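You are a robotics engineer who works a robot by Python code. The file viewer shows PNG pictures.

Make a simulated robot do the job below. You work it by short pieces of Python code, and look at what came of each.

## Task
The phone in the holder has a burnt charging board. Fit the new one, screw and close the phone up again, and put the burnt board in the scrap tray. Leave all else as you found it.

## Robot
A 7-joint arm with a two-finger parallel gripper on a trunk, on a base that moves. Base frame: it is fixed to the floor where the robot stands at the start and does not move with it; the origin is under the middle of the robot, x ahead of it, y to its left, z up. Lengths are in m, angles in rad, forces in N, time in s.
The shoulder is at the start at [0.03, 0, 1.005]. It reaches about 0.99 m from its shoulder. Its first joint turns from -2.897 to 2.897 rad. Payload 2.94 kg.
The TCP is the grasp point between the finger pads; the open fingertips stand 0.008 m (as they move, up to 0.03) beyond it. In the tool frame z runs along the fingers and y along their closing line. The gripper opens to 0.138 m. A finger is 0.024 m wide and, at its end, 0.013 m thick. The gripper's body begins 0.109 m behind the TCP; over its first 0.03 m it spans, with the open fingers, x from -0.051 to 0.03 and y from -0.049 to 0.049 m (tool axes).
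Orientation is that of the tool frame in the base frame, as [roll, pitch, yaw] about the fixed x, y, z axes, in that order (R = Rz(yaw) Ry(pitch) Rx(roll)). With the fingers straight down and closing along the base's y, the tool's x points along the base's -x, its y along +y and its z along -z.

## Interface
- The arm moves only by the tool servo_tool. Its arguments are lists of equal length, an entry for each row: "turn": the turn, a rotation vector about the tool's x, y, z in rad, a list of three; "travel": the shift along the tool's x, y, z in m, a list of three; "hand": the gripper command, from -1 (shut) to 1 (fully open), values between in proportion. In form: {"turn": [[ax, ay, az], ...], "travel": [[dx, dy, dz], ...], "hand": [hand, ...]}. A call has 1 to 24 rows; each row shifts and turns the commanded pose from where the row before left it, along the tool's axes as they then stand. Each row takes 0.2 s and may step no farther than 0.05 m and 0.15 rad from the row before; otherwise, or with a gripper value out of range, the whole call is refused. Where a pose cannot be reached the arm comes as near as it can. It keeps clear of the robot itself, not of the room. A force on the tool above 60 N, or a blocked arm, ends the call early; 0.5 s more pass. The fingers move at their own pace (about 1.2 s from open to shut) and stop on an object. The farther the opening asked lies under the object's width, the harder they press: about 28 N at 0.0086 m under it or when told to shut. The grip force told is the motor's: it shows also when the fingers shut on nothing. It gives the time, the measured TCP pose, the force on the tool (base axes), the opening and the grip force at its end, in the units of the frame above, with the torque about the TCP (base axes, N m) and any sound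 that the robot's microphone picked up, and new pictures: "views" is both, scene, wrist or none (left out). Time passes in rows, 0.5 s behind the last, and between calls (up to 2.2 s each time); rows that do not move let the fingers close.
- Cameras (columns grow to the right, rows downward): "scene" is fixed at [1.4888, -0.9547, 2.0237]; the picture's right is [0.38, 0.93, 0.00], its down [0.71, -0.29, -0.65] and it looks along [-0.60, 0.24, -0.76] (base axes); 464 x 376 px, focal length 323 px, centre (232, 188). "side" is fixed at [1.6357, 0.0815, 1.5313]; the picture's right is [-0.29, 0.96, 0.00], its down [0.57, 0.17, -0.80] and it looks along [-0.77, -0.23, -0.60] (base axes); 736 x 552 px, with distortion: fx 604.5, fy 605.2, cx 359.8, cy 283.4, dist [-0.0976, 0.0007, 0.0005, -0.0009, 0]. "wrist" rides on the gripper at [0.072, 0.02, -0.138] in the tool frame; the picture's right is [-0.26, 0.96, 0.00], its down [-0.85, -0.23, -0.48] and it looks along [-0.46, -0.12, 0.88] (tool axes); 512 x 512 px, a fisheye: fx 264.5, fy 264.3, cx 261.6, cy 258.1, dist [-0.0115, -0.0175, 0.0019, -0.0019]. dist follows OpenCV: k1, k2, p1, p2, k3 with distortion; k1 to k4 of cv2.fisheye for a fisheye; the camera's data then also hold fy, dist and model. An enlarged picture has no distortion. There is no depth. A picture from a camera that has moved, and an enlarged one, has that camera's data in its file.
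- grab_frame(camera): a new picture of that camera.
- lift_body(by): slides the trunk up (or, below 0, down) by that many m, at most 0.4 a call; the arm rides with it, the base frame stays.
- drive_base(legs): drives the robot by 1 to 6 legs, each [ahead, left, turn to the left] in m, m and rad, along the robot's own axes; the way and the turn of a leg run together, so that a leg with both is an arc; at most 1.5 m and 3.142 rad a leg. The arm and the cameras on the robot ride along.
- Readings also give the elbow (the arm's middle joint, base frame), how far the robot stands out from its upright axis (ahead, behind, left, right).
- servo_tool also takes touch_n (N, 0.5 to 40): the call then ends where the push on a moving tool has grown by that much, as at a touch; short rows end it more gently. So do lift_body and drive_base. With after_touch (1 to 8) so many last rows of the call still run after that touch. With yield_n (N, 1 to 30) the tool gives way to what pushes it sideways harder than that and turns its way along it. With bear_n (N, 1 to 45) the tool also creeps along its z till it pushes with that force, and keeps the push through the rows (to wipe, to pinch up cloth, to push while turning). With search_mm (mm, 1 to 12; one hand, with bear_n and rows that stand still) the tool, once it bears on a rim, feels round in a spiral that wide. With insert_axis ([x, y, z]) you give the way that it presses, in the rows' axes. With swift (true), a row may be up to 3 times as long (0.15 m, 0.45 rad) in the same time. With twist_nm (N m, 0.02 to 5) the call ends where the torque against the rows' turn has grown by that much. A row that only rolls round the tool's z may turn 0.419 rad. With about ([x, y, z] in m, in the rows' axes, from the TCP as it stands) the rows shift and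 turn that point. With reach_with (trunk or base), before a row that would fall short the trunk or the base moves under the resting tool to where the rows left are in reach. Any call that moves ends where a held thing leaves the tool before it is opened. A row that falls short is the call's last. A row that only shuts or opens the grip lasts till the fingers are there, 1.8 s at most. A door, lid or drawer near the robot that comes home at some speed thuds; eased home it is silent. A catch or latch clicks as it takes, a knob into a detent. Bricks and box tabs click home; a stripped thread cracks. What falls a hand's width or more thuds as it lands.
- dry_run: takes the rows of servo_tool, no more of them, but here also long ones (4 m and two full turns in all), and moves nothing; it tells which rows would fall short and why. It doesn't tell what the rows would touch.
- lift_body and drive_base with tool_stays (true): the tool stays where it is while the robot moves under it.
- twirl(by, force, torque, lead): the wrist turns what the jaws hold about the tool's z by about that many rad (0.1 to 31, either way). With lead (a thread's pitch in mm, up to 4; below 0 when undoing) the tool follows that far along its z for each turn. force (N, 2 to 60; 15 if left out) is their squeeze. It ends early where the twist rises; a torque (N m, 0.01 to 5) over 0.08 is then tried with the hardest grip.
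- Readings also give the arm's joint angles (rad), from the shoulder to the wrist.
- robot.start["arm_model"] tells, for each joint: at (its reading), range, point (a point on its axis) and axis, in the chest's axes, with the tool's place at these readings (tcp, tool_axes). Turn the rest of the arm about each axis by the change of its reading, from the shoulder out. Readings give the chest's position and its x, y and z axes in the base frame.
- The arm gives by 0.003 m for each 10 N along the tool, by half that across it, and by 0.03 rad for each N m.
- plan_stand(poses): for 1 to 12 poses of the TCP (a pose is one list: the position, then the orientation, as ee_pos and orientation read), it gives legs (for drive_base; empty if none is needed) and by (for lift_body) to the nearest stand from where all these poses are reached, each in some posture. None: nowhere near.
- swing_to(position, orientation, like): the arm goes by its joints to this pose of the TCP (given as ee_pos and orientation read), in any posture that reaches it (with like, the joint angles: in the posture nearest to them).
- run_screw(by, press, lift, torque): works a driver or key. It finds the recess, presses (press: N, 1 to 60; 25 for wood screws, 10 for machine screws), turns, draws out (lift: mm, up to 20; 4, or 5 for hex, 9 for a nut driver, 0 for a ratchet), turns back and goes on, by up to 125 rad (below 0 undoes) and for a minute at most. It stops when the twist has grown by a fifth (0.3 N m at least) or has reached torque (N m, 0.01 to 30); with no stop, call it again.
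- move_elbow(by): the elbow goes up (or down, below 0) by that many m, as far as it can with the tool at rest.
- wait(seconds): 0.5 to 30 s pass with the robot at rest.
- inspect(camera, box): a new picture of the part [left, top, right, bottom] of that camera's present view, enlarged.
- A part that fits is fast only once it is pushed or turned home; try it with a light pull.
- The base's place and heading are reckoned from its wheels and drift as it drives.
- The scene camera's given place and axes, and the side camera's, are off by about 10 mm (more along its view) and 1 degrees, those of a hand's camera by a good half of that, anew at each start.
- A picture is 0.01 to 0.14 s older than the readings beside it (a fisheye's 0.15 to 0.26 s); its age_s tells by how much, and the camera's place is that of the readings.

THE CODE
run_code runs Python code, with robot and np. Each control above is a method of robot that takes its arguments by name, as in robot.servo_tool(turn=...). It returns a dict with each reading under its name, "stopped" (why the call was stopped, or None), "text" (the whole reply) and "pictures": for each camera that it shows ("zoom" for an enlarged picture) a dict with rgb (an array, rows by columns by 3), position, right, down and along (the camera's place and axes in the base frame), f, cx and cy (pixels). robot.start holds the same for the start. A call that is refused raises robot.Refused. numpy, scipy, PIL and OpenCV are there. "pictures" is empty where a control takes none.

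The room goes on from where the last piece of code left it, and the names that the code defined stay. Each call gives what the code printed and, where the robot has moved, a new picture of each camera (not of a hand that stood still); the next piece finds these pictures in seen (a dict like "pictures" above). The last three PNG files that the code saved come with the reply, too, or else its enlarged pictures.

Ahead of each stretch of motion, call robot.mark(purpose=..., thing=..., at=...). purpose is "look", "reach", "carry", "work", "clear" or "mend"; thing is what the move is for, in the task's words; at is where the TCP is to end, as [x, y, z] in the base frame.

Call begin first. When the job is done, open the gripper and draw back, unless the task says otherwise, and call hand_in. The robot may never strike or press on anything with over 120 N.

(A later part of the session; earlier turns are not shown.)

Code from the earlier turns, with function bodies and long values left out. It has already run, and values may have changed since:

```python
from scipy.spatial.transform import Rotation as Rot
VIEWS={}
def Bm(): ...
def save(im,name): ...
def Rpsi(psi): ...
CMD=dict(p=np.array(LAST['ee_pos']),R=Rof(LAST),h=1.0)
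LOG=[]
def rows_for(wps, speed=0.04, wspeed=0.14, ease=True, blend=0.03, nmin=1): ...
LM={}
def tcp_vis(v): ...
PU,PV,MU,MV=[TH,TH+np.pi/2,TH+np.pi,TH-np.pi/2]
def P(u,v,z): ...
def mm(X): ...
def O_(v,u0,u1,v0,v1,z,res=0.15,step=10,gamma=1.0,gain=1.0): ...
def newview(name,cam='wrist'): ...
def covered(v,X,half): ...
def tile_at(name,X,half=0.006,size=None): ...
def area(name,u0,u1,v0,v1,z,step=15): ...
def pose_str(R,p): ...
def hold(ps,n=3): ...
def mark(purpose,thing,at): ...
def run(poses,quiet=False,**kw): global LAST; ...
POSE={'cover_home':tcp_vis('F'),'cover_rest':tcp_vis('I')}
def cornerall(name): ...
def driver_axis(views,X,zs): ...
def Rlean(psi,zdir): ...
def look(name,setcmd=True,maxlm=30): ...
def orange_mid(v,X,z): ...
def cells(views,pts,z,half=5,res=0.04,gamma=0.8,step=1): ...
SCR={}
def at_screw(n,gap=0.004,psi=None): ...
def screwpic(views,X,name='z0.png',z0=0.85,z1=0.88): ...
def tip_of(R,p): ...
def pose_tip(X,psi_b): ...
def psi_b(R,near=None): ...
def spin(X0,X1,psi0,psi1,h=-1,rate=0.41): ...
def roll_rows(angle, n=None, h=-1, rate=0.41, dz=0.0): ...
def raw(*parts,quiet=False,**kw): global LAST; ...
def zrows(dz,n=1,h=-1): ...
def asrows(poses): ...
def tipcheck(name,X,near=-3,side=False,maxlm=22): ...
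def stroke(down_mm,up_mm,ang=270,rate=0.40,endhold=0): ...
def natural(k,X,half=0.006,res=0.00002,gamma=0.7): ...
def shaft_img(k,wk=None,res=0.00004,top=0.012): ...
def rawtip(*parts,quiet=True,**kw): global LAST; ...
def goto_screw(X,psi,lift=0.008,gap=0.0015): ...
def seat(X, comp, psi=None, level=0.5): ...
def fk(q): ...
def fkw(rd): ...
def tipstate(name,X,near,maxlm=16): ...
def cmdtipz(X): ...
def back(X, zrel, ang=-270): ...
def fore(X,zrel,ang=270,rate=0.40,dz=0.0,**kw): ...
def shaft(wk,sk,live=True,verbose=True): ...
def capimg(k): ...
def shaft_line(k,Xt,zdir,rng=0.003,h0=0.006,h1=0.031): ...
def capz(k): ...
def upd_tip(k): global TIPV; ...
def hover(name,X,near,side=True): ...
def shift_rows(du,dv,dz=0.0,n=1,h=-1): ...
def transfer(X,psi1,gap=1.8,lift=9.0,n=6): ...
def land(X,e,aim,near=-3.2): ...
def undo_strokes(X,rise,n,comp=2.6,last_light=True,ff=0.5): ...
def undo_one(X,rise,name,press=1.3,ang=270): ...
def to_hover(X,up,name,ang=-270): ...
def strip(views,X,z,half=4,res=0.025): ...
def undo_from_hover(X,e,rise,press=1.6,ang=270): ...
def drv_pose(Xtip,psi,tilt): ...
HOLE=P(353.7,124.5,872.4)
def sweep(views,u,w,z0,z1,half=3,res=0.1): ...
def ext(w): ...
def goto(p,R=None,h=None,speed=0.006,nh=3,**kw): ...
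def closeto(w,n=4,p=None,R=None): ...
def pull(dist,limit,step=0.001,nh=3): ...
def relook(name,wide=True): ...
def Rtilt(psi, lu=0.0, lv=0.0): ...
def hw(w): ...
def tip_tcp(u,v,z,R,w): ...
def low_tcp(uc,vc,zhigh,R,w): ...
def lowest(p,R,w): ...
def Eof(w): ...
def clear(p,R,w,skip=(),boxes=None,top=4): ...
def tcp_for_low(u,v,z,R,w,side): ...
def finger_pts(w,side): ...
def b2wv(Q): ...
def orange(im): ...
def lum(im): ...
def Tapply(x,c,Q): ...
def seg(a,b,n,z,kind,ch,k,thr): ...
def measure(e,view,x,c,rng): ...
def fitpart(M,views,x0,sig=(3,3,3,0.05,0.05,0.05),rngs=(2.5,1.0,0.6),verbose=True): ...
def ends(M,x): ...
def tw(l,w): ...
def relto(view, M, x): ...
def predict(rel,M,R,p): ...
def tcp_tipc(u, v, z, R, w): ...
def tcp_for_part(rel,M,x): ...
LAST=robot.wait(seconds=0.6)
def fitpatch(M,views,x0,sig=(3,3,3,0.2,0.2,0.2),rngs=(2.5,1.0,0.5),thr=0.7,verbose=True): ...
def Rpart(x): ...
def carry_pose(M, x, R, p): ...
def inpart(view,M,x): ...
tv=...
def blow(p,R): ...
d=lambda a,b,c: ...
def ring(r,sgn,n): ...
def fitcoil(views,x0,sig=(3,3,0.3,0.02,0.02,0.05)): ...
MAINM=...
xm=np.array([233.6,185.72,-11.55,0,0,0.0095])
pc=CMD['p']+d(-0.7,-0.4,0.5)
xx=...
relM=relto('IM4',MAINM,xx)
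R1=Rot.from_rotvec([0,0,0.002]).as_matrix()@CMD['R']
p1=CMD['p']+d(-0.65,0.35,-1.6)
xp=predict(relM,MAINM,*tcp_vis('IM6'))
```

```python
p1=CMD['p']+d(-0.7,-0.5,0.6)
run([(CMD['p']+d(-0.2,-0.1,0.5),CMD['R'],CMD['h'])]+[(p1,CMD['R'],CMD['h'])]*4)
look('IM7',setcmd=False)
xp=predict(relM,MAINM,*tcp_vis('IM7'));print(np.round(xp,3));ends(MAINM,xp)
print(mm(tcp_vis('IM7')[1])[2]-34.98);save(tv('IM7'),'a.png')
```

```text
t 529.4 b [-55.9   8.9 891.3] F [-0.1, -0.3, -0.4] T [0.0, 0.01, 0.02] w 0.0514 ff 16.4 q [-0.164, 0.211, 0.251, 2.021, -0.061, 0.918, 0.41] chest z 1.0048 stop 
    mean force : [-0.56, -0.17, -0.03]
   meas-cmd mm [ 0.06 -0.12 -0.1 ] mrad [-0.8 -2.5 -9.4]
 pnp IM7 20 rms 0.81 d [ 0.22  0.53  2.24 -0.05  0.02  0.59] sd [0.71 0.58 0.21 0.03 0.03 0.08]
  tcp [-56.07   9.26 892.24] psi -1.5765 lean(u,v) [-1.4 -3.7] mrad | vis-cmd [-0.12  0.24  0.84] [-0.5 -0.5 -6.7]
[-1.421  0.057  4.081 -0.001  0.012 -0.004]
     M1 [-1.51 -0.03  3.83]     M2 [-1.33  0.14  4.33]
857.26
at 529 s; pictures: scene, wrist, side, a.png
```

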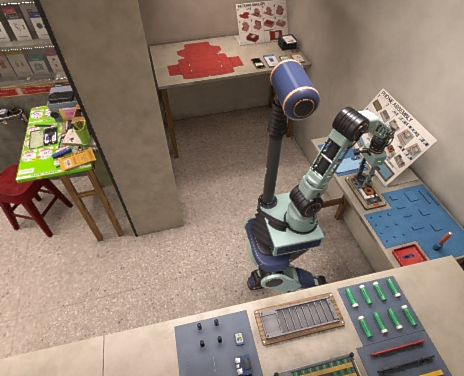

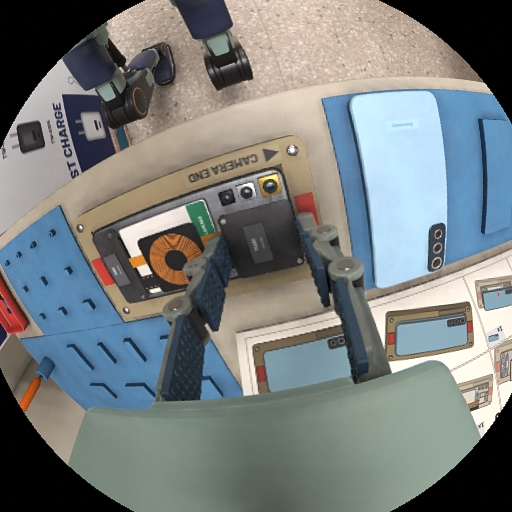

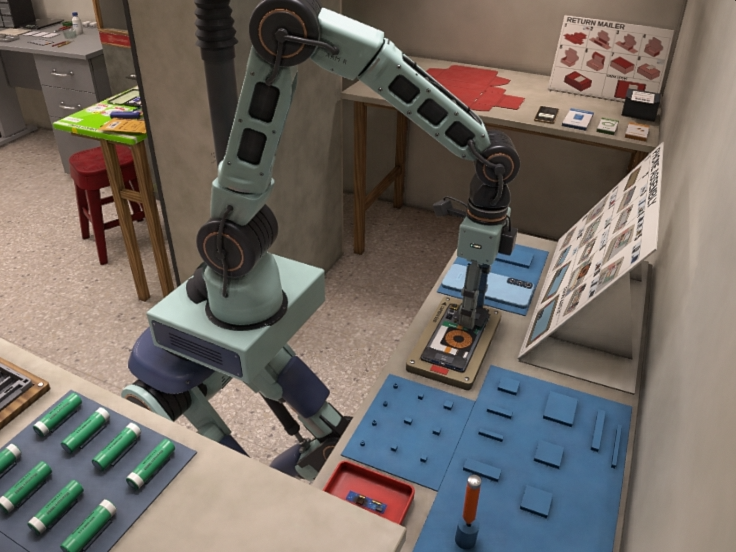

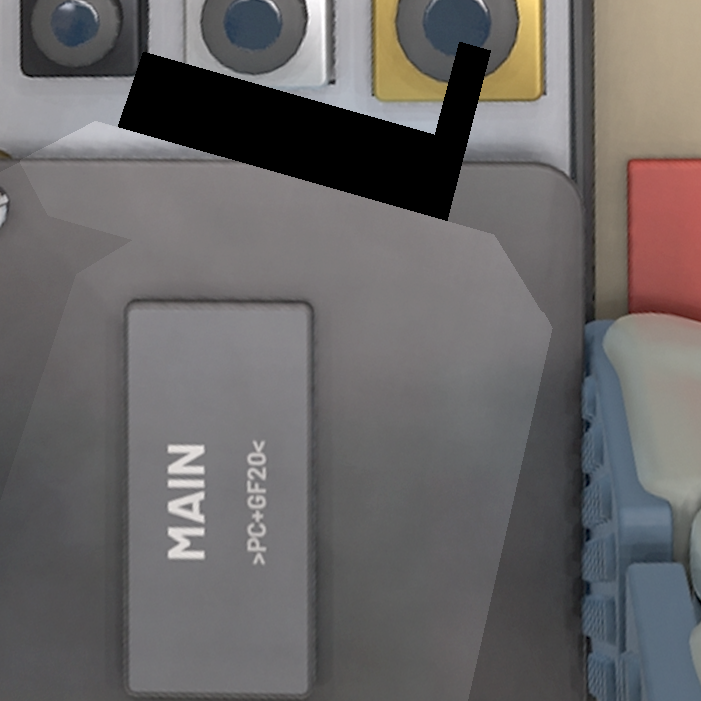

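```python
p1=CMD['p']+d(0.8,0.0,-0.6)
run([(p1,CMD['R'],CMD['h'])]*4)
look('IM8',setcmd=False)
xp=predict(relM,MAINM,*tcp_vis('IM8'));print(np.round(xp,3));ends(MAINM,xp)
print(mm(tcp_vis('IM8')[1])[2]-34.98);save(tv('IM8'),'a.png')
```

```text
t 530.3 b [-55.3   9.4 890.9] F [-0.8, 0.4, -0.9] T [0.02, 0.01, 0.0] w 0.0514 ff 16.1 q [-0.162, 0.211, 0.25, 2.023, -0.061, 0.918, 0.407] chest z 1.0048 stop 
    mean force : [0.2, -0.17, 0.46]
   meas-cmd mm [-0.1   0.38  0.1 ] mrad [ 1.2 -2.5 -9.4]
 pnp IM8 21 rms 1.01 d [ 0.61  0.11  2.72 -0.02 -0.34  0.73] sd [0.7  0.57 0.21 0.03 0.03 0.08]
  tcp [-55.12   8.99 892.2 ] psi -1.5760 lean(u,v) [-1.2 -3.1] mrad | vis-cmd [ 0.03 -0.04  1.4 ] [ 0.1 -0.7 -6.2]
[-0.463 -0.201  4.041  0.     0.012 -0.004]
     M1 [-0.54 -0.28  3.78]     M2 [-0.39 -0.12  4.3 ]
857.22
at 530 s; pictures: scene, wrist, side, a.png
```

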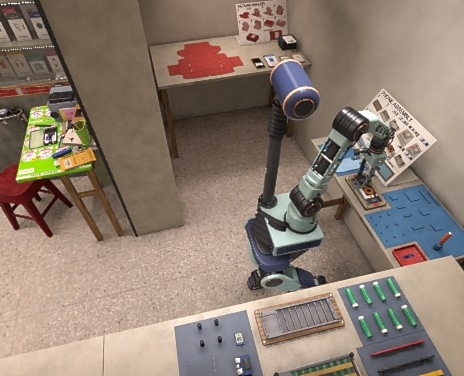

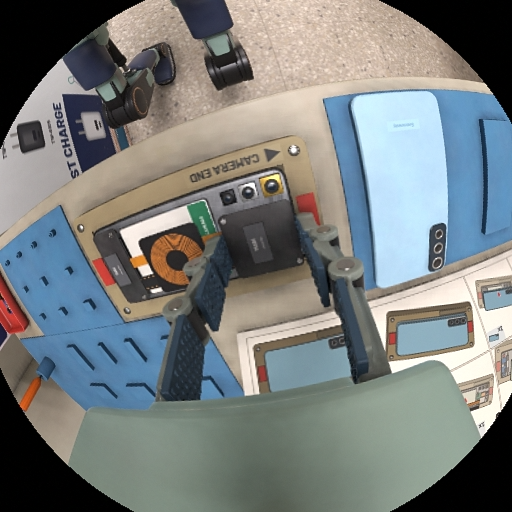

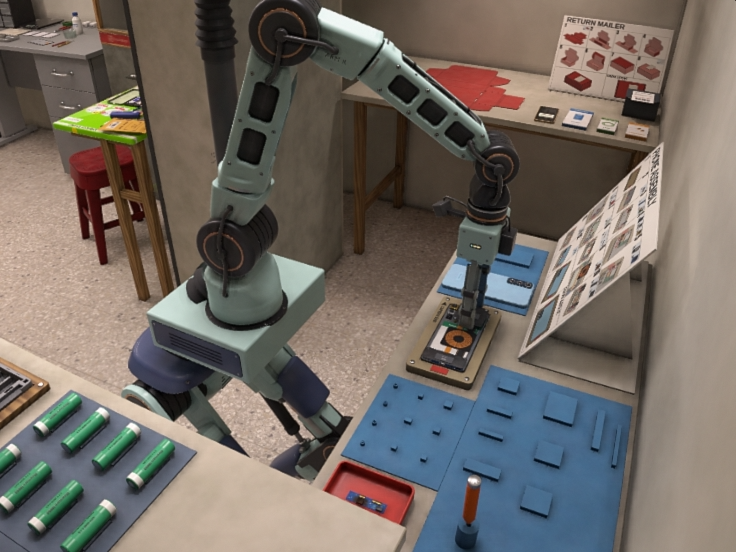

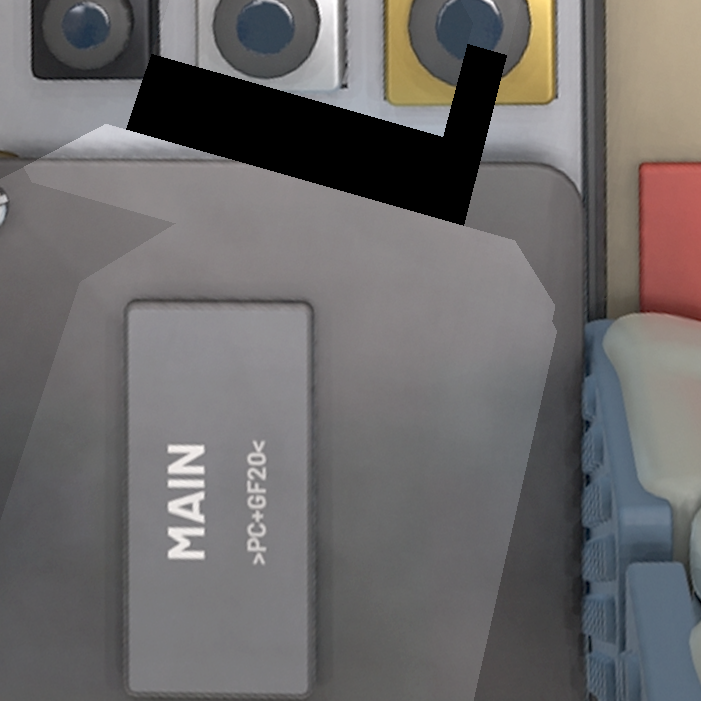

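```python
p1=CMD['p']+d(0.25,0.05,-0.7)
run([(p1,CMD['R'],CMD['h'])]*4)
look('IM9',setcmd=False)
xp=predict(relM,MAINM,*tcp_vis('IM9'));print(np.round(xp,3));ends(MAINM,xp)
if np.hypot(xp[0],xp[1])<0.62:
    p0=CMD['p'].copy();R1=CMD['R']
    mark('clear','MAIN plate',p0+d(0,0,7))
    run([(p0,R1,hw(55))]*3+[(p0+d(0,0,3),R1,hw(55))]+[(p0+d(0,0,6.5),R1,hw(55))]*4)
    look('IM10');newview('S_IM10','side')
    area('IM10',-82,-27,-18,36,858,step=13);area('S_IM10',-82,-27,-18,36,858,step=25)
    xx=fitpatch(MAINM,['IM10','S_IM10'],np.array([0,0,1.2,0,0,0]),sig=(2,2,0.5,0.02,0.02,0.03));ends(MAINM,xx)
    save(np.array(O_('IM10',-100,-10,-30,50,858.3,res=0.1,step=10,gamma=0.6)),'a.png')
    save(np.hstack([natural('IM10',P(*q),0.006,0.00003) for q in ((-33,-12.8,859.5),(-76.4,30.5,859.5))]),'b.png')
```

```text
t 531.2 b [-54.9   9.6 891.4] F [0.6, 0.0, 0.1] T [0.01, 0.02, 0.0] w 0.0514 ff 16.2 q [-0.162, 0.211, 0.25, 2.025, -0.061, 0.915, 0.408] chest z 1.0048 stop 
    mean force : [-0.32, 0.15, 0.62]
   meas-cmd mm [0.03 0.49 1.3 ] mrad [ 1.2 -2.5 -9.4]
 pnp IM9 21 rms 1.03 d [ 1.01 -0.08  3.55 -0.2  -0.25 -0.23] sd [0.71 0.58 0.21 0.03 0.03 0.08]
  tcp [-55.2    9.01 891.19] psi -1.5758 lean(u,v) [-0.8 -2.8] mrad | vis-cmd [-0.3  -0.06  1.09] [ 0.4 -1.1 -6. ]
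[-0.535 -0.169  3.026  0.     0.012 -0.003]
     M1 [-0.61 -0.24  2.77]     M2 [-0.46 -0.1   3.28]
t 533.2 b [-55.2   8.  897.7] F [-0.5, 0.0, 0.5] T [0.0, 0.0, 0.02] w 0.0546 ff 0.1 q [-0.161, 0.202, 0.251, 2.018, -0.058, 0.932, 0.405] chest z 1.0048 stop 
    mean force : [-0.2, -0.03, -0.02]
   meas-cmd mm [-0.34 -1.08  1.1 ] mrad [ 1.2 -2.5 -9.4]
 pnp IM10 22 rms 1.11 d [ 0.44  0.21  3.37 -0.59  0.82 -0.26] sd [0.73 0.59 0.21 0.03 0.04 0.08]
  tcp [-55.13   8.95 897.35] psi -1.5759 lean(u,v) [-1.2 -2.4] mrad | vis-cmd [-0.24 -0.13  0.75] [ 0.8 -0.8 -6.1]
  patchfit {'IM10': 8, 'S_IM10': 2} med 0.29 t [-0.18  0.11  1.11] rot mrad [2.3 1.5 0.2] sd [0.03 0.07 0.16] [5.8 9.  2.1]
     M1 [-0.18  0.12  1.03]     M2 [-0.19  0.11  1.19]
at 533 s; pictures: scene, wrist, side, a.png, b.png
```

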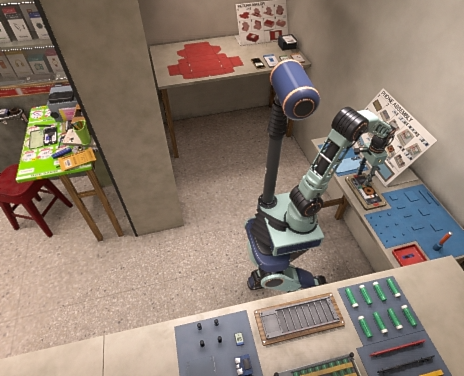

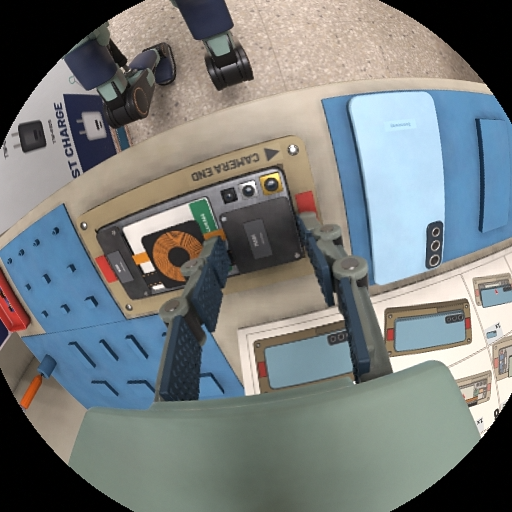

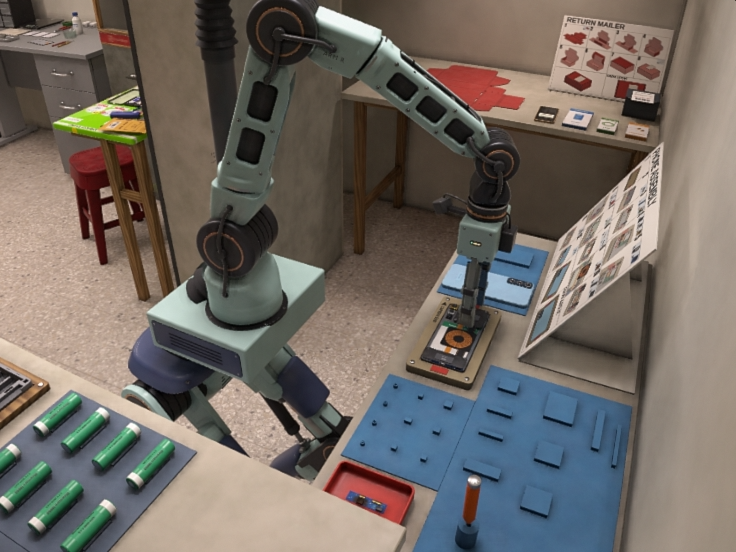

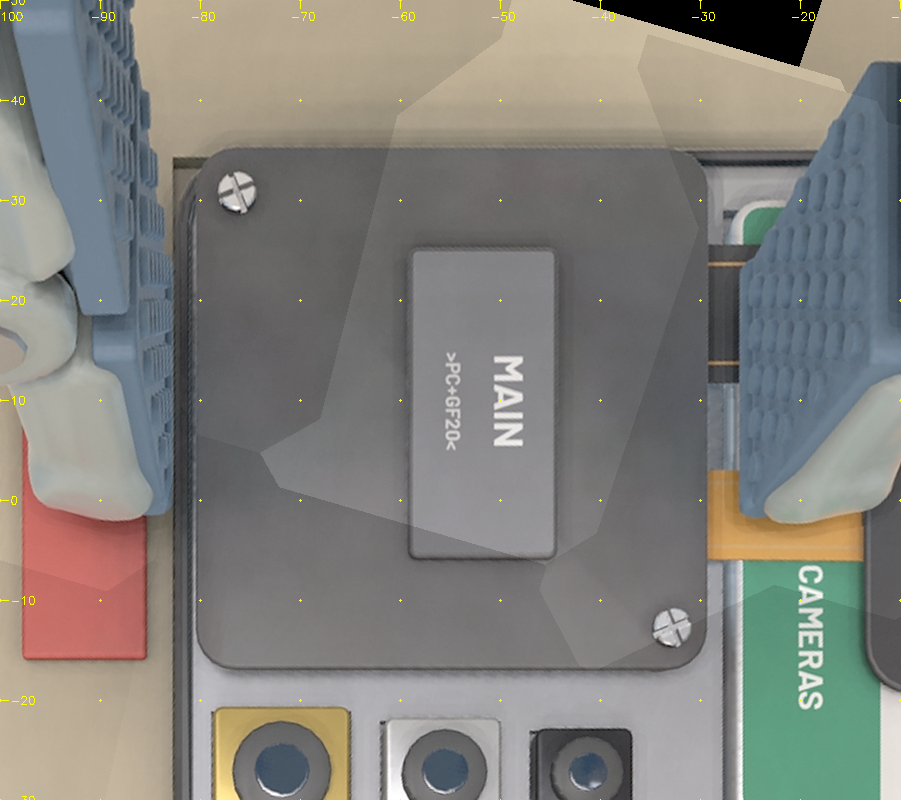

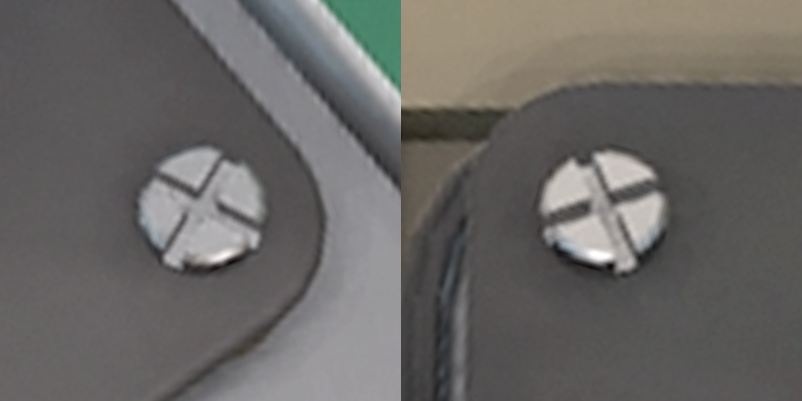

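```python
p0=CMD['p'].copy();R1=CMD['R']
mark('work','MAIN plate',p0+d(0.5,0,-5.2))
run([(p0+d(0.3,0,0),R1,hw(40)),(p0+d(0.6,0.1,-0.3),R1,hw(27)),(p0+d(0.7,0.1,-1.0),R1,hw(27))]+[(p0+d(0.7,0.1,-z),R1,hw(27)) for z in np.arange(1.9,11.5,0.9)],touch_n=11)
look('IM11',setcmd=False)
area('IM11',-82,-27,-18,36,857,step=13)
xx=fitpatch(MAINM,['IM11'],np.array([0,0,0.2,0,0,0]),sig=(2,2,0.3,0.01,0.01,0.03));ends(MAINM,xx)
print(mm(tcp_vis('IM11')[1])[2]-Eof(27)-0.15)
save(np.hstack([natural('IM11',P(*q),0.006,0.00003) for q in ((-33,-12.8,859),(-76.4,30.5,859))]),'b.png')
```

```text
t 537.4 b [-52.8  10.5 891.5] F [-0.6, 0.1, 0.9] T [0.01, 0.01, -0.01] w 0.0269 ff 0.0 q [-0.162, 0.206, 0.248, 2.028, -0.063, 0.911, 0.407] chest z 1.0047 stop stopped in row 14: the force on the tool changed by as much as was asked; the commanded pose now lies on the r
    heard : snap
   meas-cmd mm [1.65 1.44 0.  ] mrad [ 2.5  1.4 -4.3]
 pnp IM11 25 rms 0.82 d [ 2.55 -3.05  2.77 -0.6  -0.55  0.64] sd [0.6  0.48 0.19 0.03 0.03 0.06]
  tcp [-54.     9.49 892.05] psi -1.5770 lean(u,v) [0.1 3.3] mrad | vis-cmd [0.44 0.45 0.55] [ 5.8 -1.2 -1. ]
  patchfit {'IM11': 8} med 0.20 t [-0.01 -0.1   0.15] rot mrad [ 3.5  0.8 -0.1] sd [0.04 0.12 0.27] [5.4 7.4 2.4]
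     M1 [-0.01 -0.1   0.06]     M2 [-0.   -0.09  0.24]
856.8329387430938
at 537 s; pictures: scene, wrist, side, b.png
```

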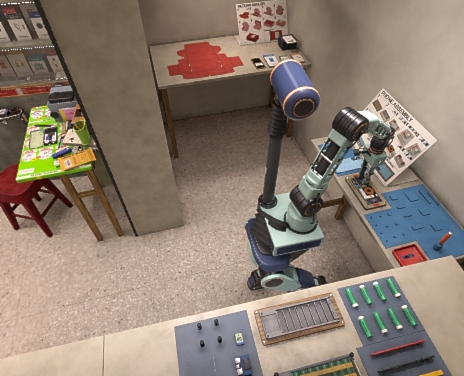

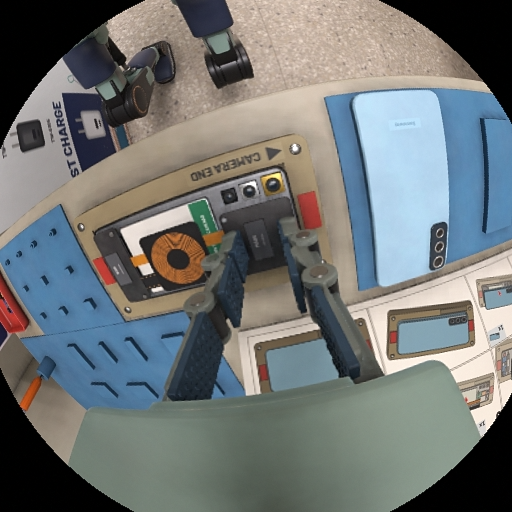

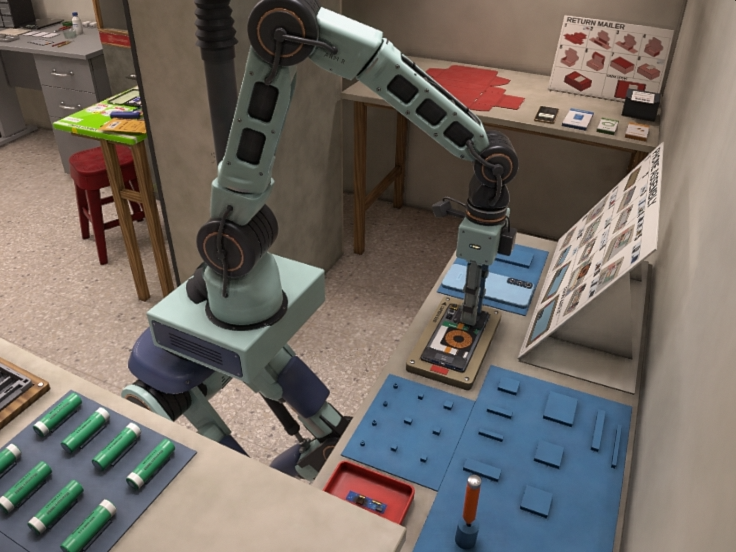

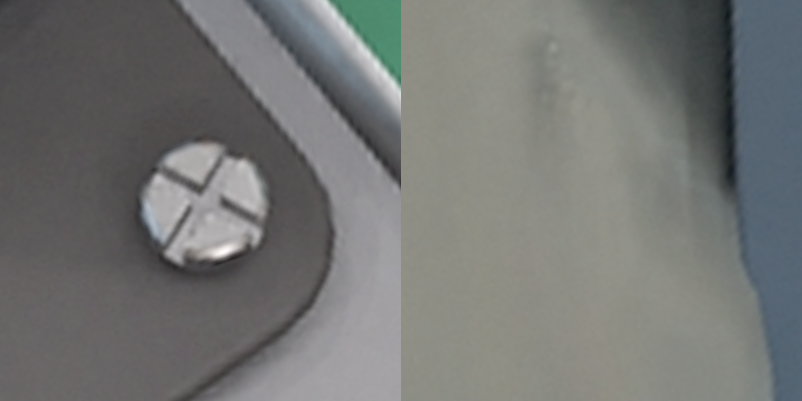

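```python
import types
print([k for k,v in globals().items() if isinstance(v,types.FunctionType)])
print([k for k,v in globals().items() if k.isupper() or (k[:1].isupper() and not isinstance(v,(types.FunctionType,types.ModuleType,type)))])
print(SCR, mm(HOLE) if np.abs(HOLE).max()<5 else HOLE)
for l,c in LOG:
    if 20<l['clock']<60 or 255<l['clock']<296: print(l['clock'],mm(np.array(l['ee_pos'])),l['wrist_force'],l['torque'],l['width'],round(l['joint angles'][6],2),(l['stopped'] or '')[:30],l.get('heard',''))
```

```text
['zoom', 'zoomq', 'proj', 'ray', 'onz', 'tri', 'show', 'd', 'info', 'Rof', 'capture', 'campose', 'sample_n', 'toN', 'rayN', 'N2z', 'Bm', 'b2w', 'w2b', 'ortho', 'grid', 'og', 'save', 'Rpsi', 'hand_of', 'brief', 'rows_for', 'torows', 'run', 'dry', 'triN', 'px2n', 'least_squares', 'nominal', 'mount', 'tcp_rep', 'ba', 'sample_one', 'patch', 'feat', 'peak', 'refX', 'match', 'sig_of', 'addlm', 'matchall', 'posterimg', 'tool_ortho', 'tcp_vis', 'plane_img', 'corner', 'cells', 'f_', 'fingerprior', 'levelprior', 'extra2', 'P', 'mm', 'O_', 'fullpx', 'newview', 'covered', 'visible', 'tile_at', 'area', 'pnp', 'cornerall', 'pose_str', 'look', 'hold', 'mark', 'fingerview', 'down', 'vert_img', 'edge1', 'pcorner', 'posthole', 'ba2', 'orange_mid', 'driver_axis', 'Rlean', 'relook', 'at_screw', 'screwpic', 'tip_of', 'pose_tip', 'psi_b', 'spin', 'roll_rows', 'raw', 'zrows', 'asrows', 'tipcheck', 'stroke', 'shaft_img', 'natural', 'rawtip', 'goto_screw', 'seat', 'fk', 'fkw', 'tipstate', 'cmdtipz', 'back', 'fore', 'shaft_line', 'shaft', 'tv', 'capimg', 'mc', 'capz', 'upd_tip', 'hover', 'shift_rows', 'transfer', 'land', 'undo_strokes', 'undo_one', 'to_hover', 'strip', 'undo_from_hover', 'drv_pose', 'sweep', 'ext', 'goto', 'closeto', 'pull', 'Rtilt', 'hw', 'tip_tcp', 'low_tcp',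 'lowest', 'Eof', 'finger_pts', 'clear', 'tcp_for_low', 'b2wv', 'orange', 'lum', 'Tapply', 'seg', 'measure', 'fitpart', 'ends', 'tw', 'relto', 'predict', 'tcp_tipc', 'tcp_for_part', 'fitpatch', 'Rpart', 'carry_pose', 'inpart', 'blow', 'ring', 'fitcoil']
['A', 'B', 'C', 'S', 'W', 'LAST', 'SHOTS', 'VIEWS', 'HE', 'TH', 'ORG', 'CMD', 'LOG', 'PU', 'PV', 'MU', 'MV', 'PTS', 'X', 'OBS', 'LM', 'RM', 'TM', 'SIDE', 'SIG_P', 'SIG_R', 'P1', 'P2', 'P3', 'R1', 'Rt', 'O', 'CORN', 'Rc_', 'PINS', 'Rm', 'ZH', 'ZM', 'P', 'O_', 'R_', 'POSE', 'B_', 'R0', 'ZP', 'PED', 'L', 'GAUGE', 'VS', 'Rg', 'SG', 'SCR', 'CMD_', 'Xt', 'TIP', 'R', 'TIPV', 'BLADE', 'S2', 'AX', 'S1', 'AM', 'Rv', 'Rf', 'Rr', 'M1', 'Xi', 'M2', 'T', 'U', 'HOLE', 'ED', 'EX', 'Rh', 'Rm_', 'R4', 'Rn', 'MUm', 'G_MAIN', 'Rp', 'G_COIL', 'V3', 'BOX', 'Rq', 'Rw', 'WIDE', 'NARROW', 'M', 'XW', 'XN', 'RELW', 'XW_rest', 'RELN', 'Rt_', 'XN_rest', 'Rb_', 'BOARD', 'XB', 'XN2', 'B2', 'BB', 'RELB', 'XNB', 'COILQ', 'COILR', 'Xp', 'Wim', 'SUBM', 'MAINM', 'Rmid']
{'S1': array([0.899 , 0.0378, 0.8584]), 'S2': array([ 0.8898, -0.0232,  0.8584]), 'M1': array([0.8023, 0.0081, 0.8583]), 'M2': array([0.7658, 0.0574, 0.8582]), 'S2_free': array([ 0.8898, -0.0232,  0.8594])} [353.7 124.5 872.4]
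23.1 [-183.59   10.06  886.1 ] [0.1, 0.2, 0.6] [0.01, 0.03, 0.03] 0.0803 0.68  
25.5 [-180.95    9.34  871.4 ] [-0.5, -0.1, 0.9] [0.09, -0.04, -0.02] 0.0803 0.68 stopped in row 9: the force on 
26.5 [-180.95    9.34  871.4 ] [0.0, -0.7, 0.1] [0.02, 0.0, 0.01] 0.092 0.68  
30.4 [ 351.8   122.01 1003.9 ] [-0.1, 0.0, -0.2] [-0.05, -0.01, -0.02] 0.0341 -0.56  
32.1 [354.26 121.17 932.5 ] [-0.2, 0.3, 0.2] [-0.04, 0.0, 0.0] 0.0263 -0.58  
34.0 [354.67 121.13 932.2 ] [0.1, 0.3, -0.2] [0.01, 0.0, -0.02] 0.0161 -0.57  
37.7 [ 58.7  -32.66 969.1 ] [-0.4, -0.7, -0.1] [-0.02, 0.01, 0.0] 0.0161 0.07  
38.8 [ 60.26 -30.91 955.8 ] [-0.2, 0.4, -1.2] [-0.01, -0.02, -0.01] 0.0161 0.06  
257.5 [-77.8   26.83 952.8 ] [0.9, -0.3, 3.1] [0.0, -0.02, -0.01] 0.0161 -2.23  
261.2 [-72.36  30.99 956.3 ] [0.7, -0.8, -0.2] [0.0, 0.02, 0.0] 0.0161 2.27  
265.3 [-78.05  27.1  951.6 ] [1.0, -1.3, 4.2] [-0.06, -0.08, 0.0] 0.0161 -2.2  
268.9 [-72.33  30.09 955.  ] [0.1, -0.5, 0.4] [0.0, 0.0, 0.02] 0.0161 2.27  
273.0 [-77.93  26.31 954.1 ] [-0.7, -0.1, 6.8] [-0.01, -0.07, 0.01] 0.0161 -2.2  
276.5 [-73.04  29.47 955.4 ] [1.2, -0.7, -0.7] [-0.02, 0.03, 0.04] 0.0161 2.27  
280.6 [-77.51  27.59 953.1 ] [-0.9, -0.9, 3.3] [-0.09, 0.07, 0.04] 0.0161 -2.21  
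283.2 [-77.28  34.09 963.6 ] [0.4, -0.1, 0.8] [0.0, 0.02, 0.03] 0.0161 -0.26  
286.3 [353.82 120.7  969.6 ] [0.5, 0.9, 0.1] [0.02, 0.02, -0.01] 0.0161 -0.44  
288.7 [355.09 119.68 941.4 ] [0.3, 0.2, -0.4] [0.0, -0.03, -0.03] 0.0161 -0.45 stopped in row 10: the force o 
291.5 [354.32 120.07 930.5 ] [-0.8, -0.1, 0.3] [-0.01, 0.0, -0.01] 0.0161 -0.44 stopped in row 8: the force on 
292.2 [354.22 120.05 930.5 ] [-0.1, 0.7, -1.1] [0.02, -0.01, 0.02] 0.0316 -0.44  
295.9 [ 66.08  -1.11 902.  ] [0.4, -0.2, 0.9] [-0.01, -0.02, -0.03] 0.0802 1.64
at 537 s; pictures: none, as the robot has not moved
```

```python
for l,c in LOG:
    if 38<l['clock']<258: print(l['clock'],mm(np.array(l['ee_pos'])),l.get('mean force',l['wrist_force']),l['torque'],round(l['joint angles'][6],2),(l['stopped'] or '')[:60],l.get('heard',''))
for l,c in LOG:
    if 38<l['clock']<110: print(l['text'][-900:] if l['clock']>60 else '')
```

```text
38.8 [ 60.26 -30.91 955.8 ] [-0.2, 0.4, -1.2] [-0.01, -0.02, -0.01] 0.06  
107.7 [ 59.41 -30.63 954.5 ] [0.24, -0.12, -0.25] [-0.02, -0.03, 0.04] 1.57  
108.6 [ 58.71 -31.35 954.4 ] [0.17, 0.08, -0.29] [-0.02, 0.02, 0.02] 1.57  
110.1 [ 58.15 -32.34 953.4 ] [0.17, 0.06, 0.95] [0.05, 0.02, -0.01] 1.57  
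113.2 [ 58.79 -32.55 953.7 ] [0.91, -0.56, 7.35] [0.01, -0.07, 0.0] -2.63  
116.7 [ 57.56 -31.11 955.7 ] [0.34, 0.24, -0.6] [0.01, 0.0, 0.0] 2.07  
120.4 [ 57.17 -31.88 953.6 ] [0.6, -0.9, 2.8] [-0.02, -0.06, 0.0] -2.63  
123.8 [ 57.89 -31.27 956.4 ] [-0.8, 0.1, -0.1] [0.0, 0.02, 0.0] 2.07  
127.7 [ 58.57 -31.77 954.  ] [0.9, -0.6, 5.4] [-0.07, -0.12, 0.0] -2.63  
131.1 [ 57.36 -31.14 955.1 ] [-0.08, -0.04, -0.37] [-0.01, -0.02, 0.02] 2.08  
134.8 [ 58.27 -31.11 954.2 ] [-0.1, -0.6, 3.4] [-0.04, -0.01, 0.01] -2.63  
138.2 [ 58.   -31.35 957.6 ] [-0.5, 0.1, -0.2] [-0.01, -0.03, 0.0] 2.07  
141.8 [ 57.59 -31.31 952.5 ] [0.4, 0.0, 0.3] [-0.01, -0.07, 0.0] -2.63  
145.3 [ 57.  -31.4 958.4] [-0.1, 0.04, -0.39] [0.0, 0.02, 0.03] 2.06  
147.2 [ 60.02  29.63 953.8 ] [0.01, 0.01, -0.62] [0.0, -0.02, 0.0] 1.59  
148.9 [ 58.88  30.47 952.7 ] [-0.3, -0.42, 2.21] [-0.01, 0.01, 0.0] 1.58  
152.6 [ 60.54  31.53 952.5 ] [0.11, -0.01, 3.15] [0.03, 0.02, 0.0] 1.58  
153.1 [ 60.49  31.22 952.5 ] [1.1, 0.7, 3.9] [0.13, -0.01, 0.03] 1.58  
155.0 [ 59.45  30.05 951.5 ] [0.36, 0.71, 1.97] [0.07, -0.01, 0.03] 1.06  
157.8 [ 58.24  29.36 951.8 ] [1.32, 0.68, 2.86] [0.01, -0.08, 0.03] -2.72  
161.1 [ 58.26  29.27 956.2 ] [-0.6, -0.9, -0.6] [0.01, 0.0, 0.0] 1.93  
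165.0 [ 58.21  30.27 953.3 ] [0.19, 0.57, 2.86] [0.04, -0.02, -0.04] -2.72  
168.5 [ 59.17  29.91 957.1 ] [-0.6, -0.1, 0.6] [0.0, -0.01, 0.01] 1.93  
172.4 [ 57.92  29.52 954.8 ] [0.08, -0.65, 4.66] [-0.05, 0.0, -0.01] -2.71  
175.8 [ 58.16  30.57 957.5 ] [-0.2, -0.7, -0.1] [0.01, -0.02, -0.01] 1.94  
179.6 [ 57.15  29.91 954.1 ] [-0.37, -0.5, 5.4] [-0.1, 0.0, 0.01] -2.7  
183.0 [ 61.5   31.88 957.8 ] [-0.4, -0.3, -0.1] [0.02, 0.0, 0.01] 1.84  
183.5 [ 61.7   31.91 957.8 ] [0.15, 0.19, -0.58] [0.03, -0.01, 0.0] 1.84  
185.2 [ 61.38  29.33 953.8 ] [0.42, 0.52, 3.14] [0.04, -0.03, 0.0] 1.84  
188.5 [ 57.64  27.35 954.  ] [0.66, -0.41, 2.57] [-0.04, -0.04, -0.02] -2.71  
193.2 [-30.23 -10.99 955.9 ] [-0.04, 0.35, -0.34] [-0.02, 0.01, -0.02] 1.83  
195.1 [-30.16 -12.8  952.8 ] [-0.61, -0.15, 5.32] [0.02, 0.1, 0.03] 1.83  
197.0 [-30.42 -11.73 953.5 ] [-0.31, -0.41, 5.12] [-0.06, 0.0, 0.02] 1.34  
199.9 [-34.45 -15.17 953.1 ] [1.42, -0.81, 6.02] [-0.04, -0.06, 0.0] -2.5  
203.4 [-30.08 -14.   957.  ] [-0.23, -0.06, -0.06] [0.0, 0.01, 0.02] 2.18  
207.5 [-33.89 -16.19 954.1 ] [-0.35, -0.98, 3.73] [-0.06, 0.0, 0.01] -2.51  
211.0 [-29.51 -13.71 957.1 ] [0.21, 0.24, -0.49] [0.0, -0.02, 0.01] 2.18  
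215.1 [-34.05 -15.11 953.8 ] [0.01, -1.46, 3.2] [-0.17, 0.01, 0.02] -2.5  
218.6 [-33.01 -13.33 958.  ] [-0.17, 0.05, -0.19] [0.0, -0.01, -0.01] 2.17  
222.9 [-33.3 -15.4 953. ] [-1.0, -0.19, 3.14] [-0.01, 0.07, 0.01] -2.53  
226.4 [-29.87 -13.36 957.7 ] [-0.14, 0.24, -0.26] [-0.03, -0.01, -0.01] 2.17  
230.5 [-34.43 -14.66 954.1 ] [-0.25, -0.07, -0.35] [-0.01, 0.02, -0.01] -2.52  
234.0 [-30.9  -13.92 958.5 ] [0.33, 0.26, -0.28] [-0.04, -0.03, 0.01] 2.16  
238.1 [-34.18 -14.92 953.2 ] [0.11, -1.03, 5.23] [-0.08, -0.02, -0.02] -2.52  
241.6 [-30.14 -13.61 956.3 ] [0.18, -0.17, 0.03] [-0.01, -0.01, 0.02] 2.16  
244.3 [-73.93  31.97 955.3 ] [0.1, 0.29, -0.4] [-0.03, -0.01, -0.02] 1.91  
246.2 [-74.4   31.09 952.7 ] [-1.09, -0.17, 2.35] [0.04, 0.1, -0.01] 1.9  
249.9 [-77.58  26.67 950.8 ] [0.11, 0.56, 3.22] [0.01, -0.07, 0.0] -2.21  
253.4 [-71.28  31.16 954.4 ] [0.21, 0.17, -0.47] [-0.03, 0.01, -0.03] 2.26  
257.5 [-77.8   26.83 952.8 ] [0.25, -0.38, 2.73] [0.0, -0.02, -0.01] -2.23  

clock: 107.7
ee_pos: [0.891, -0.0233, 0.9545]
orientation: [-3.141, 0.001, 3.053]
wrist_force: [-0.1, -0.1, -0.3]
mean force: [0.24, -0.12, -0.25]
torque: [-0.02, -0.03, 0.04]
width: 0.0161
finger_force: 27.7
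joint angles: [0.026, -0.044, 0.133, 2.117, 0.005, 1.068, 1.569]
elbow: [0.8615, -0.3441, 1.3662]
joints allow a turn about the tool's z of: [1.396, -4.538]
trunk travel left (down, up): [-0.225, 0.229]
robot x, y, heading: [0.8568, -0.3934, 1.373]
stands out: [0.42, 0.283, 0.283, 0.283]
chest position: [0.8572, -0.3922, 1.0046]
chest axes: [[0.1934, 0.9811, 0.0], [-0.9811, 0.1934, 0.0], [0.0, 0.0, 1.0]]
clock: 108.6
ee_pos: [0.8902, -0.0239, 0.9544]
orientation: [-3.141, 0.001, 3.053]
wrist_force: [-0.1, -0.6, -0.7]
mean force: [0.17, 0.08, -0.29]
torque: [-0.02, 0.02, 0.02]
width: 0.0161
finger_force: 27.9
joint angles: [0.024, -0.047, 0.134, 2.121, 0.005, 1.068, 1.573]
elbow: [0.8601, -0.3477, 1.3649]
joints allow a turn about the tool's z of: [1.396, -4.538]
trunk travel left (down, up): [-0.225, 0.229]
robot x, y, heading: [0.8568, -0.3934, 1.373]
stands out: [0.418, 0.283, 0.283, 0.283]
chest position: [0.8572, -0.3922, 1.0046]
chest axes: [[0.1934, 0.9811, 0.0], [-0.9811, 0.1934, 0.0], [0.0, 0.0, 1.0]]
at 537 s; pictures: none, as the robot has not moved
```

```python
R,p=tcp_vis('IM11');CMD.update(p=p,R=R)
Rg=Rpsi(MV);ph=P(353.7,124.0,1003)
mark('reach','screwdriver',P(353.7,124.5,932))
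ps=rows_for([(p+d(6,1,22),R,hw(28)),(P(290,104,1003),Rg,hw(32)),(ph,Rg,hw(32))],speed=0.04,blend=0.03)
print(len(ps),[mm(q[0]).round(0).tolist() for q in ps])
run(hold(ps))
look('D1');newview('S_D1','side')
for z in (897,915,938,955):
    for k in ('D1','S_D1'): tile_at(k,P(353.7,124.5,z),0.012)
ax=driver_axis(['D1','S_D1'],HOLE,[0.897,0.915,0.938])
area('S_D1',-82,82,-36,36,858,step=25)
xx=fitpatch(MAINM,['IM11','S_D1'],np.zeros(6),sig=(2,2,1,0.02,0.02,0.03))
save(np.hstack([natural('S_D1',SCR[k]+d(0,0,0.5),0.006,0.00004) for k in ('S1','S2','M1','M2')]),'a.png')
```

```text
13 [[-48.0, 11.0, 910.0], [-14.0, 20.0, 923.0], [22.0, 30.0, 933.0], [59.0, 40.0, 942.0], [96.0, 50.0, 952.0], [132.0, 60.0, 962.0], [169.0, 71.0, 971.0], [206.0, 81.0, 981.0], [242.0, 91.0, 990.0], [279.0, 101.0, 999.0], [316.0, 112.0, 1003.0], [342.0, 120.0, 1003.0], [354.0, 124.0, 1003.0]]
t 540.6 b [353.4 124.1 999.6] F [0.1, -0.4, -0.1] T [-0.04, 0.0, 0.03] w 0.0307 ff 0.2 q [0.431, 0.545, -0.044, 1.19, 0.021, 1.412, -0.515] chest z 1.0048 stop 
    mean force : [0.39, -0.18, 0.36]
   meas-cmd mm [-0.29  0.08 -3.4 ] mrad [-6.   1.6 -0.4]
 pnp D1 36 rms 0.42 d [ 0.88  1.38  1.67 -1.56  1.64  0.39] sd [0.98 1.02 0.38 0.17 0.21 0.18]
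  tcp [ 352.18  125.56 1000.1 ] psi -1.5696 lean(u,v) [-1.8 -5.3] mrad | vis-cmd [-1.52  1.56 -2.9 ] [-5.3  1.8  1.2]
[354.95 122.75 897.  ] [np.float64(16.2), np.float64(15.1)] [np.float64(0.0), np.float64(0.0)]
[355.48 122.16 915.  ] [np.float64(16.3), np.float64(15.1)] [np.float64(0.0), np.float64(0.0)]
Traceback (most recent call last):
  File "code224", line 11, in <module>
    ax=driver_axis(['D1','S_D1'],HOLE,[0.897,0.915,0.938])
  File "code41", line 12, in driver_axis
    ms=[orange_mid(v,X,z) for v in views]
        ~~~~~~~~~~^^^^^^^
  File "code42", line 24, in orange_mid
    return e1,(a[m[0]]+a[m[-1]])/2,a[m[-1]]-a[m[0]]
                 ~^^^
IndexError: index 0 is out of bounds for axis 0 with size 0
at 541 s; pictures: scene, wrist, side, 4791_zoom.png, 4792_zoom.png, 4793_zoom.png
```

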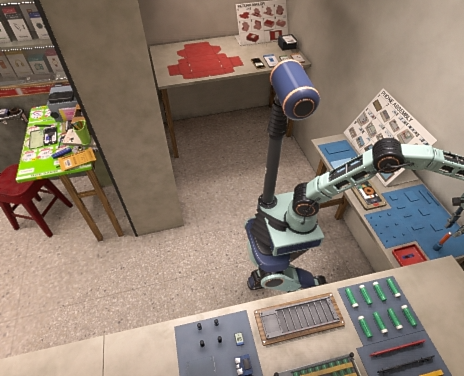

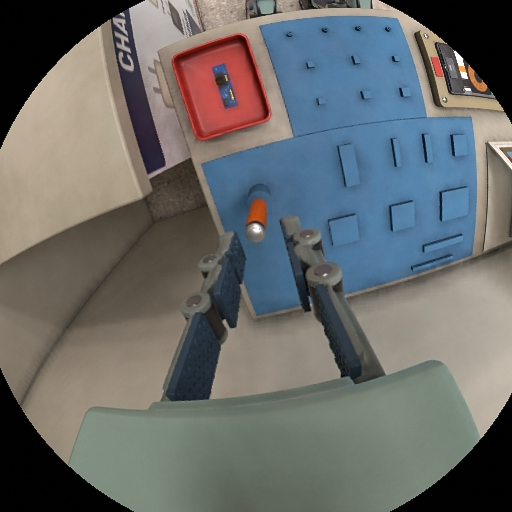

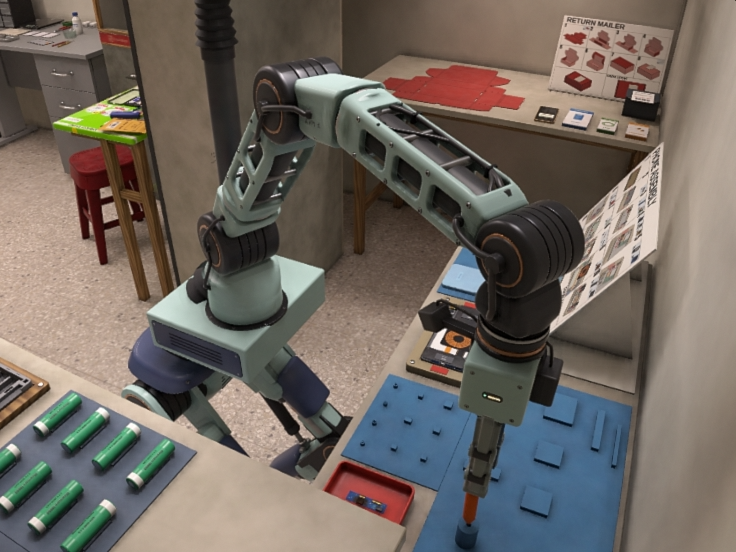

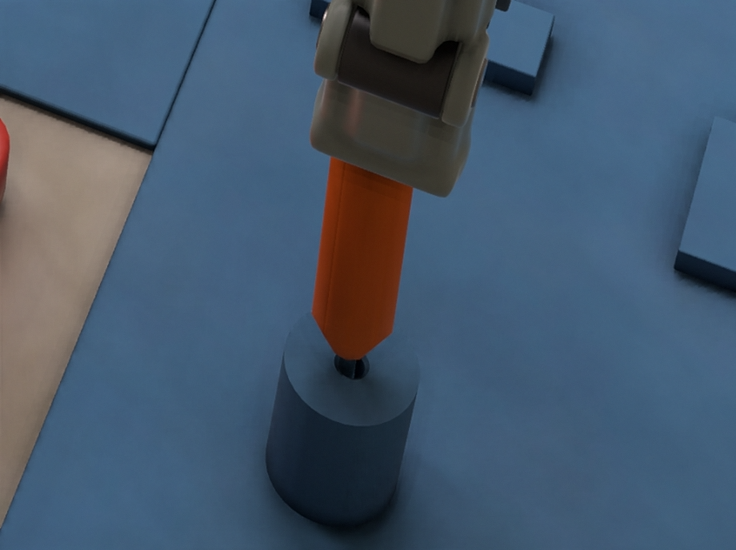

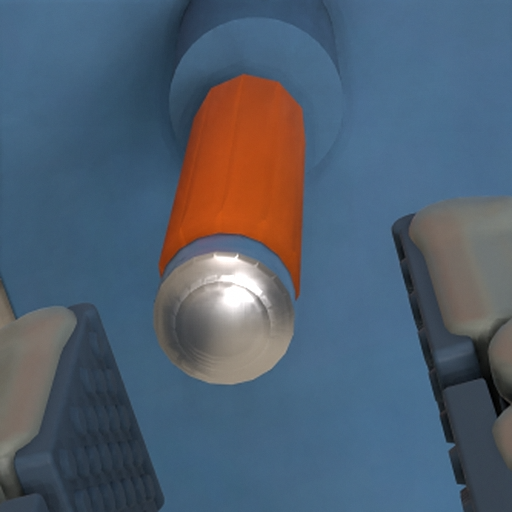

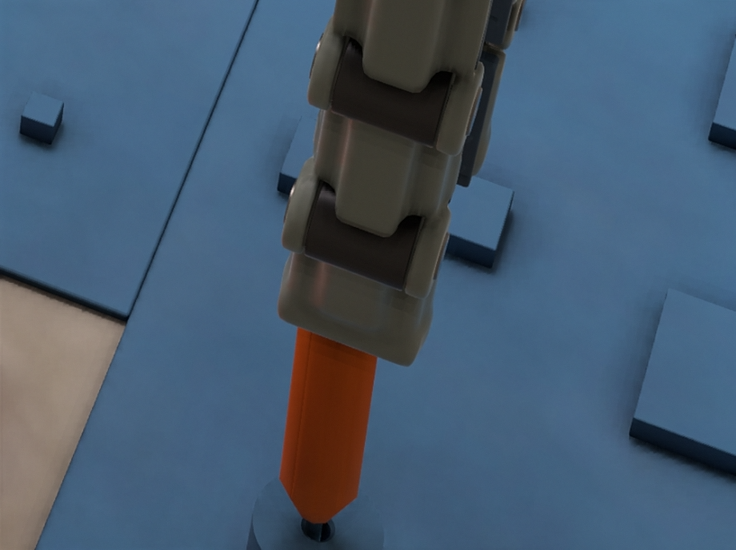

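```python
ax=driver_axis(['D1','S_D1'],HOLE,[0.895,0.902,0.909,0.916,0.922])
A_=np.array([mm(a) for a in ax]);cu=np.polyfit(A_[:,2],A_[:,0],1);cv=np.polyfit(A_[:,2],A_[:,1],1);print(cu,cv,np.polyval(cu,932),np.polyval(cv,932),np.polyval(cu,837),np.polyval(cv,837))
for z in (950,955,960): print(z,np.polyval(cu,z),np.polyval(cv,z))
save(np.hstack([np.array(O_('D1',345,368,108,132,z,res=0.05,step=5)) for z in (955,960)]),'a.png')
print(pose_str(*POSE['driver']))
print([k for k in VIEWS if VIEWS[k]['cam']=='side' and covered(VIEWS[k],P(355,122,950),0.01)])
```

```text
[354.86 122.82 895.  ] [np.float64(16.2), np.float64(15.1)] [np.float64(0.0), np.float64(0.0)]
[355.08 122.56 902.  ] [np.float64(16.3), np.float64(15.1)] [np.float64(0.0), np.float64(0.0)]
[355.27 122.33 909.  ] [np.float64(16.3), np.float64(15.1)] [np.float64(0.0), np.float64(0.0)]
[355.49 122.11 916.  ] [np.float64(16.3), np.float64(15.1)] [np.float64(0.0), np.float64(0.0)]
[355.67 121.9  922.  ] [np.float64(16.4), np.float64(15.2)] [np.float64(0.0), np.float64(0.0)]
[  0.0298 328.1475] [ -0.0337 152.9502] 355.96649092480544 121.56267934312874 353.13085998271356 124.7620527225581
950 356.5037683664649 120.95648228176317
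955 356.6530121002592 120.78809420916163
960 356.80225583405354 120.61970613656008
tcp [351.97 122.63 932.44] psi -1.5651 lean(u,v) [20.7 17.6] mrad
['S_J', 'S_K', 'S_Z1', 'S_D1']
at 541 s; pictures: a.png
```

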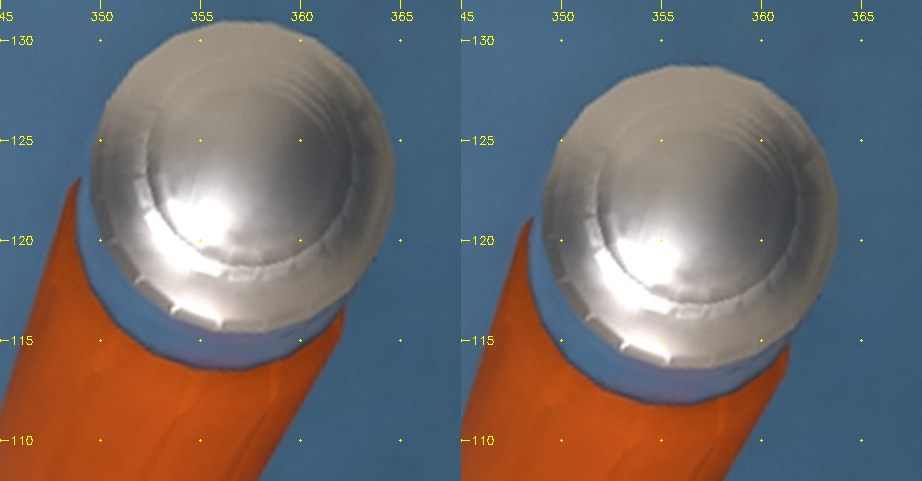

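```python
zd=Bm()@np.array([-0.030,0.0337,-1]);zd/=np.linalg.norm(zd)
Rg=Rlean(MV,zd);pg=P(355.95,121.6,932.3)
ps=rows_for([(pg-zd*0.052,Rg,hw(28)),(pg,Rg,hw(24))],speed=0.014,blend=0.006)
run(hold(ps),touch_n=4)
look('D2',setcmd=False)
R,p=tcp_vis('D2');print(np.round((p-pg)@Bm()*1000,2))
newview('S_D2','side');tile_at('S_D2',P(355,122,900),0.02)
save(tv('D2'),'a.png')
```

```text
t 544.2 b [358.8 121.9 933. ] F [-0.1, -0.1, 0.7] T [-0.02, 0.0, -0.01] w 0.024 ff 0.0 q [0.468, 0.562, -0.031, 1.354, 0.066, 1.215, -0.562] chest z 1.0048 stop 
    mean force : [-0.2, -0.11, -0.1]
   meas-cmd mm [2.85 0.26 0.7 ] mrad [-1.7  3.6 -2.8]
 pnp D2 33 rms 0.54 d [ 1.09  0.52  3.09 -2.17  1.18  0.32] sd [0.82 0.7  0.36 0.08 0.12 0.13]
  tcp [356.4  122.53 933.32] psi -1.5703 lean(u,v) [-33.8  32.9] mrad | vis-cmd [0.45 0.93 1.02] [-0.7  3.8  1.1]
[0.45 0.93 1.02]
at 544 s; pictures: scene, wrist, side, a.png
```

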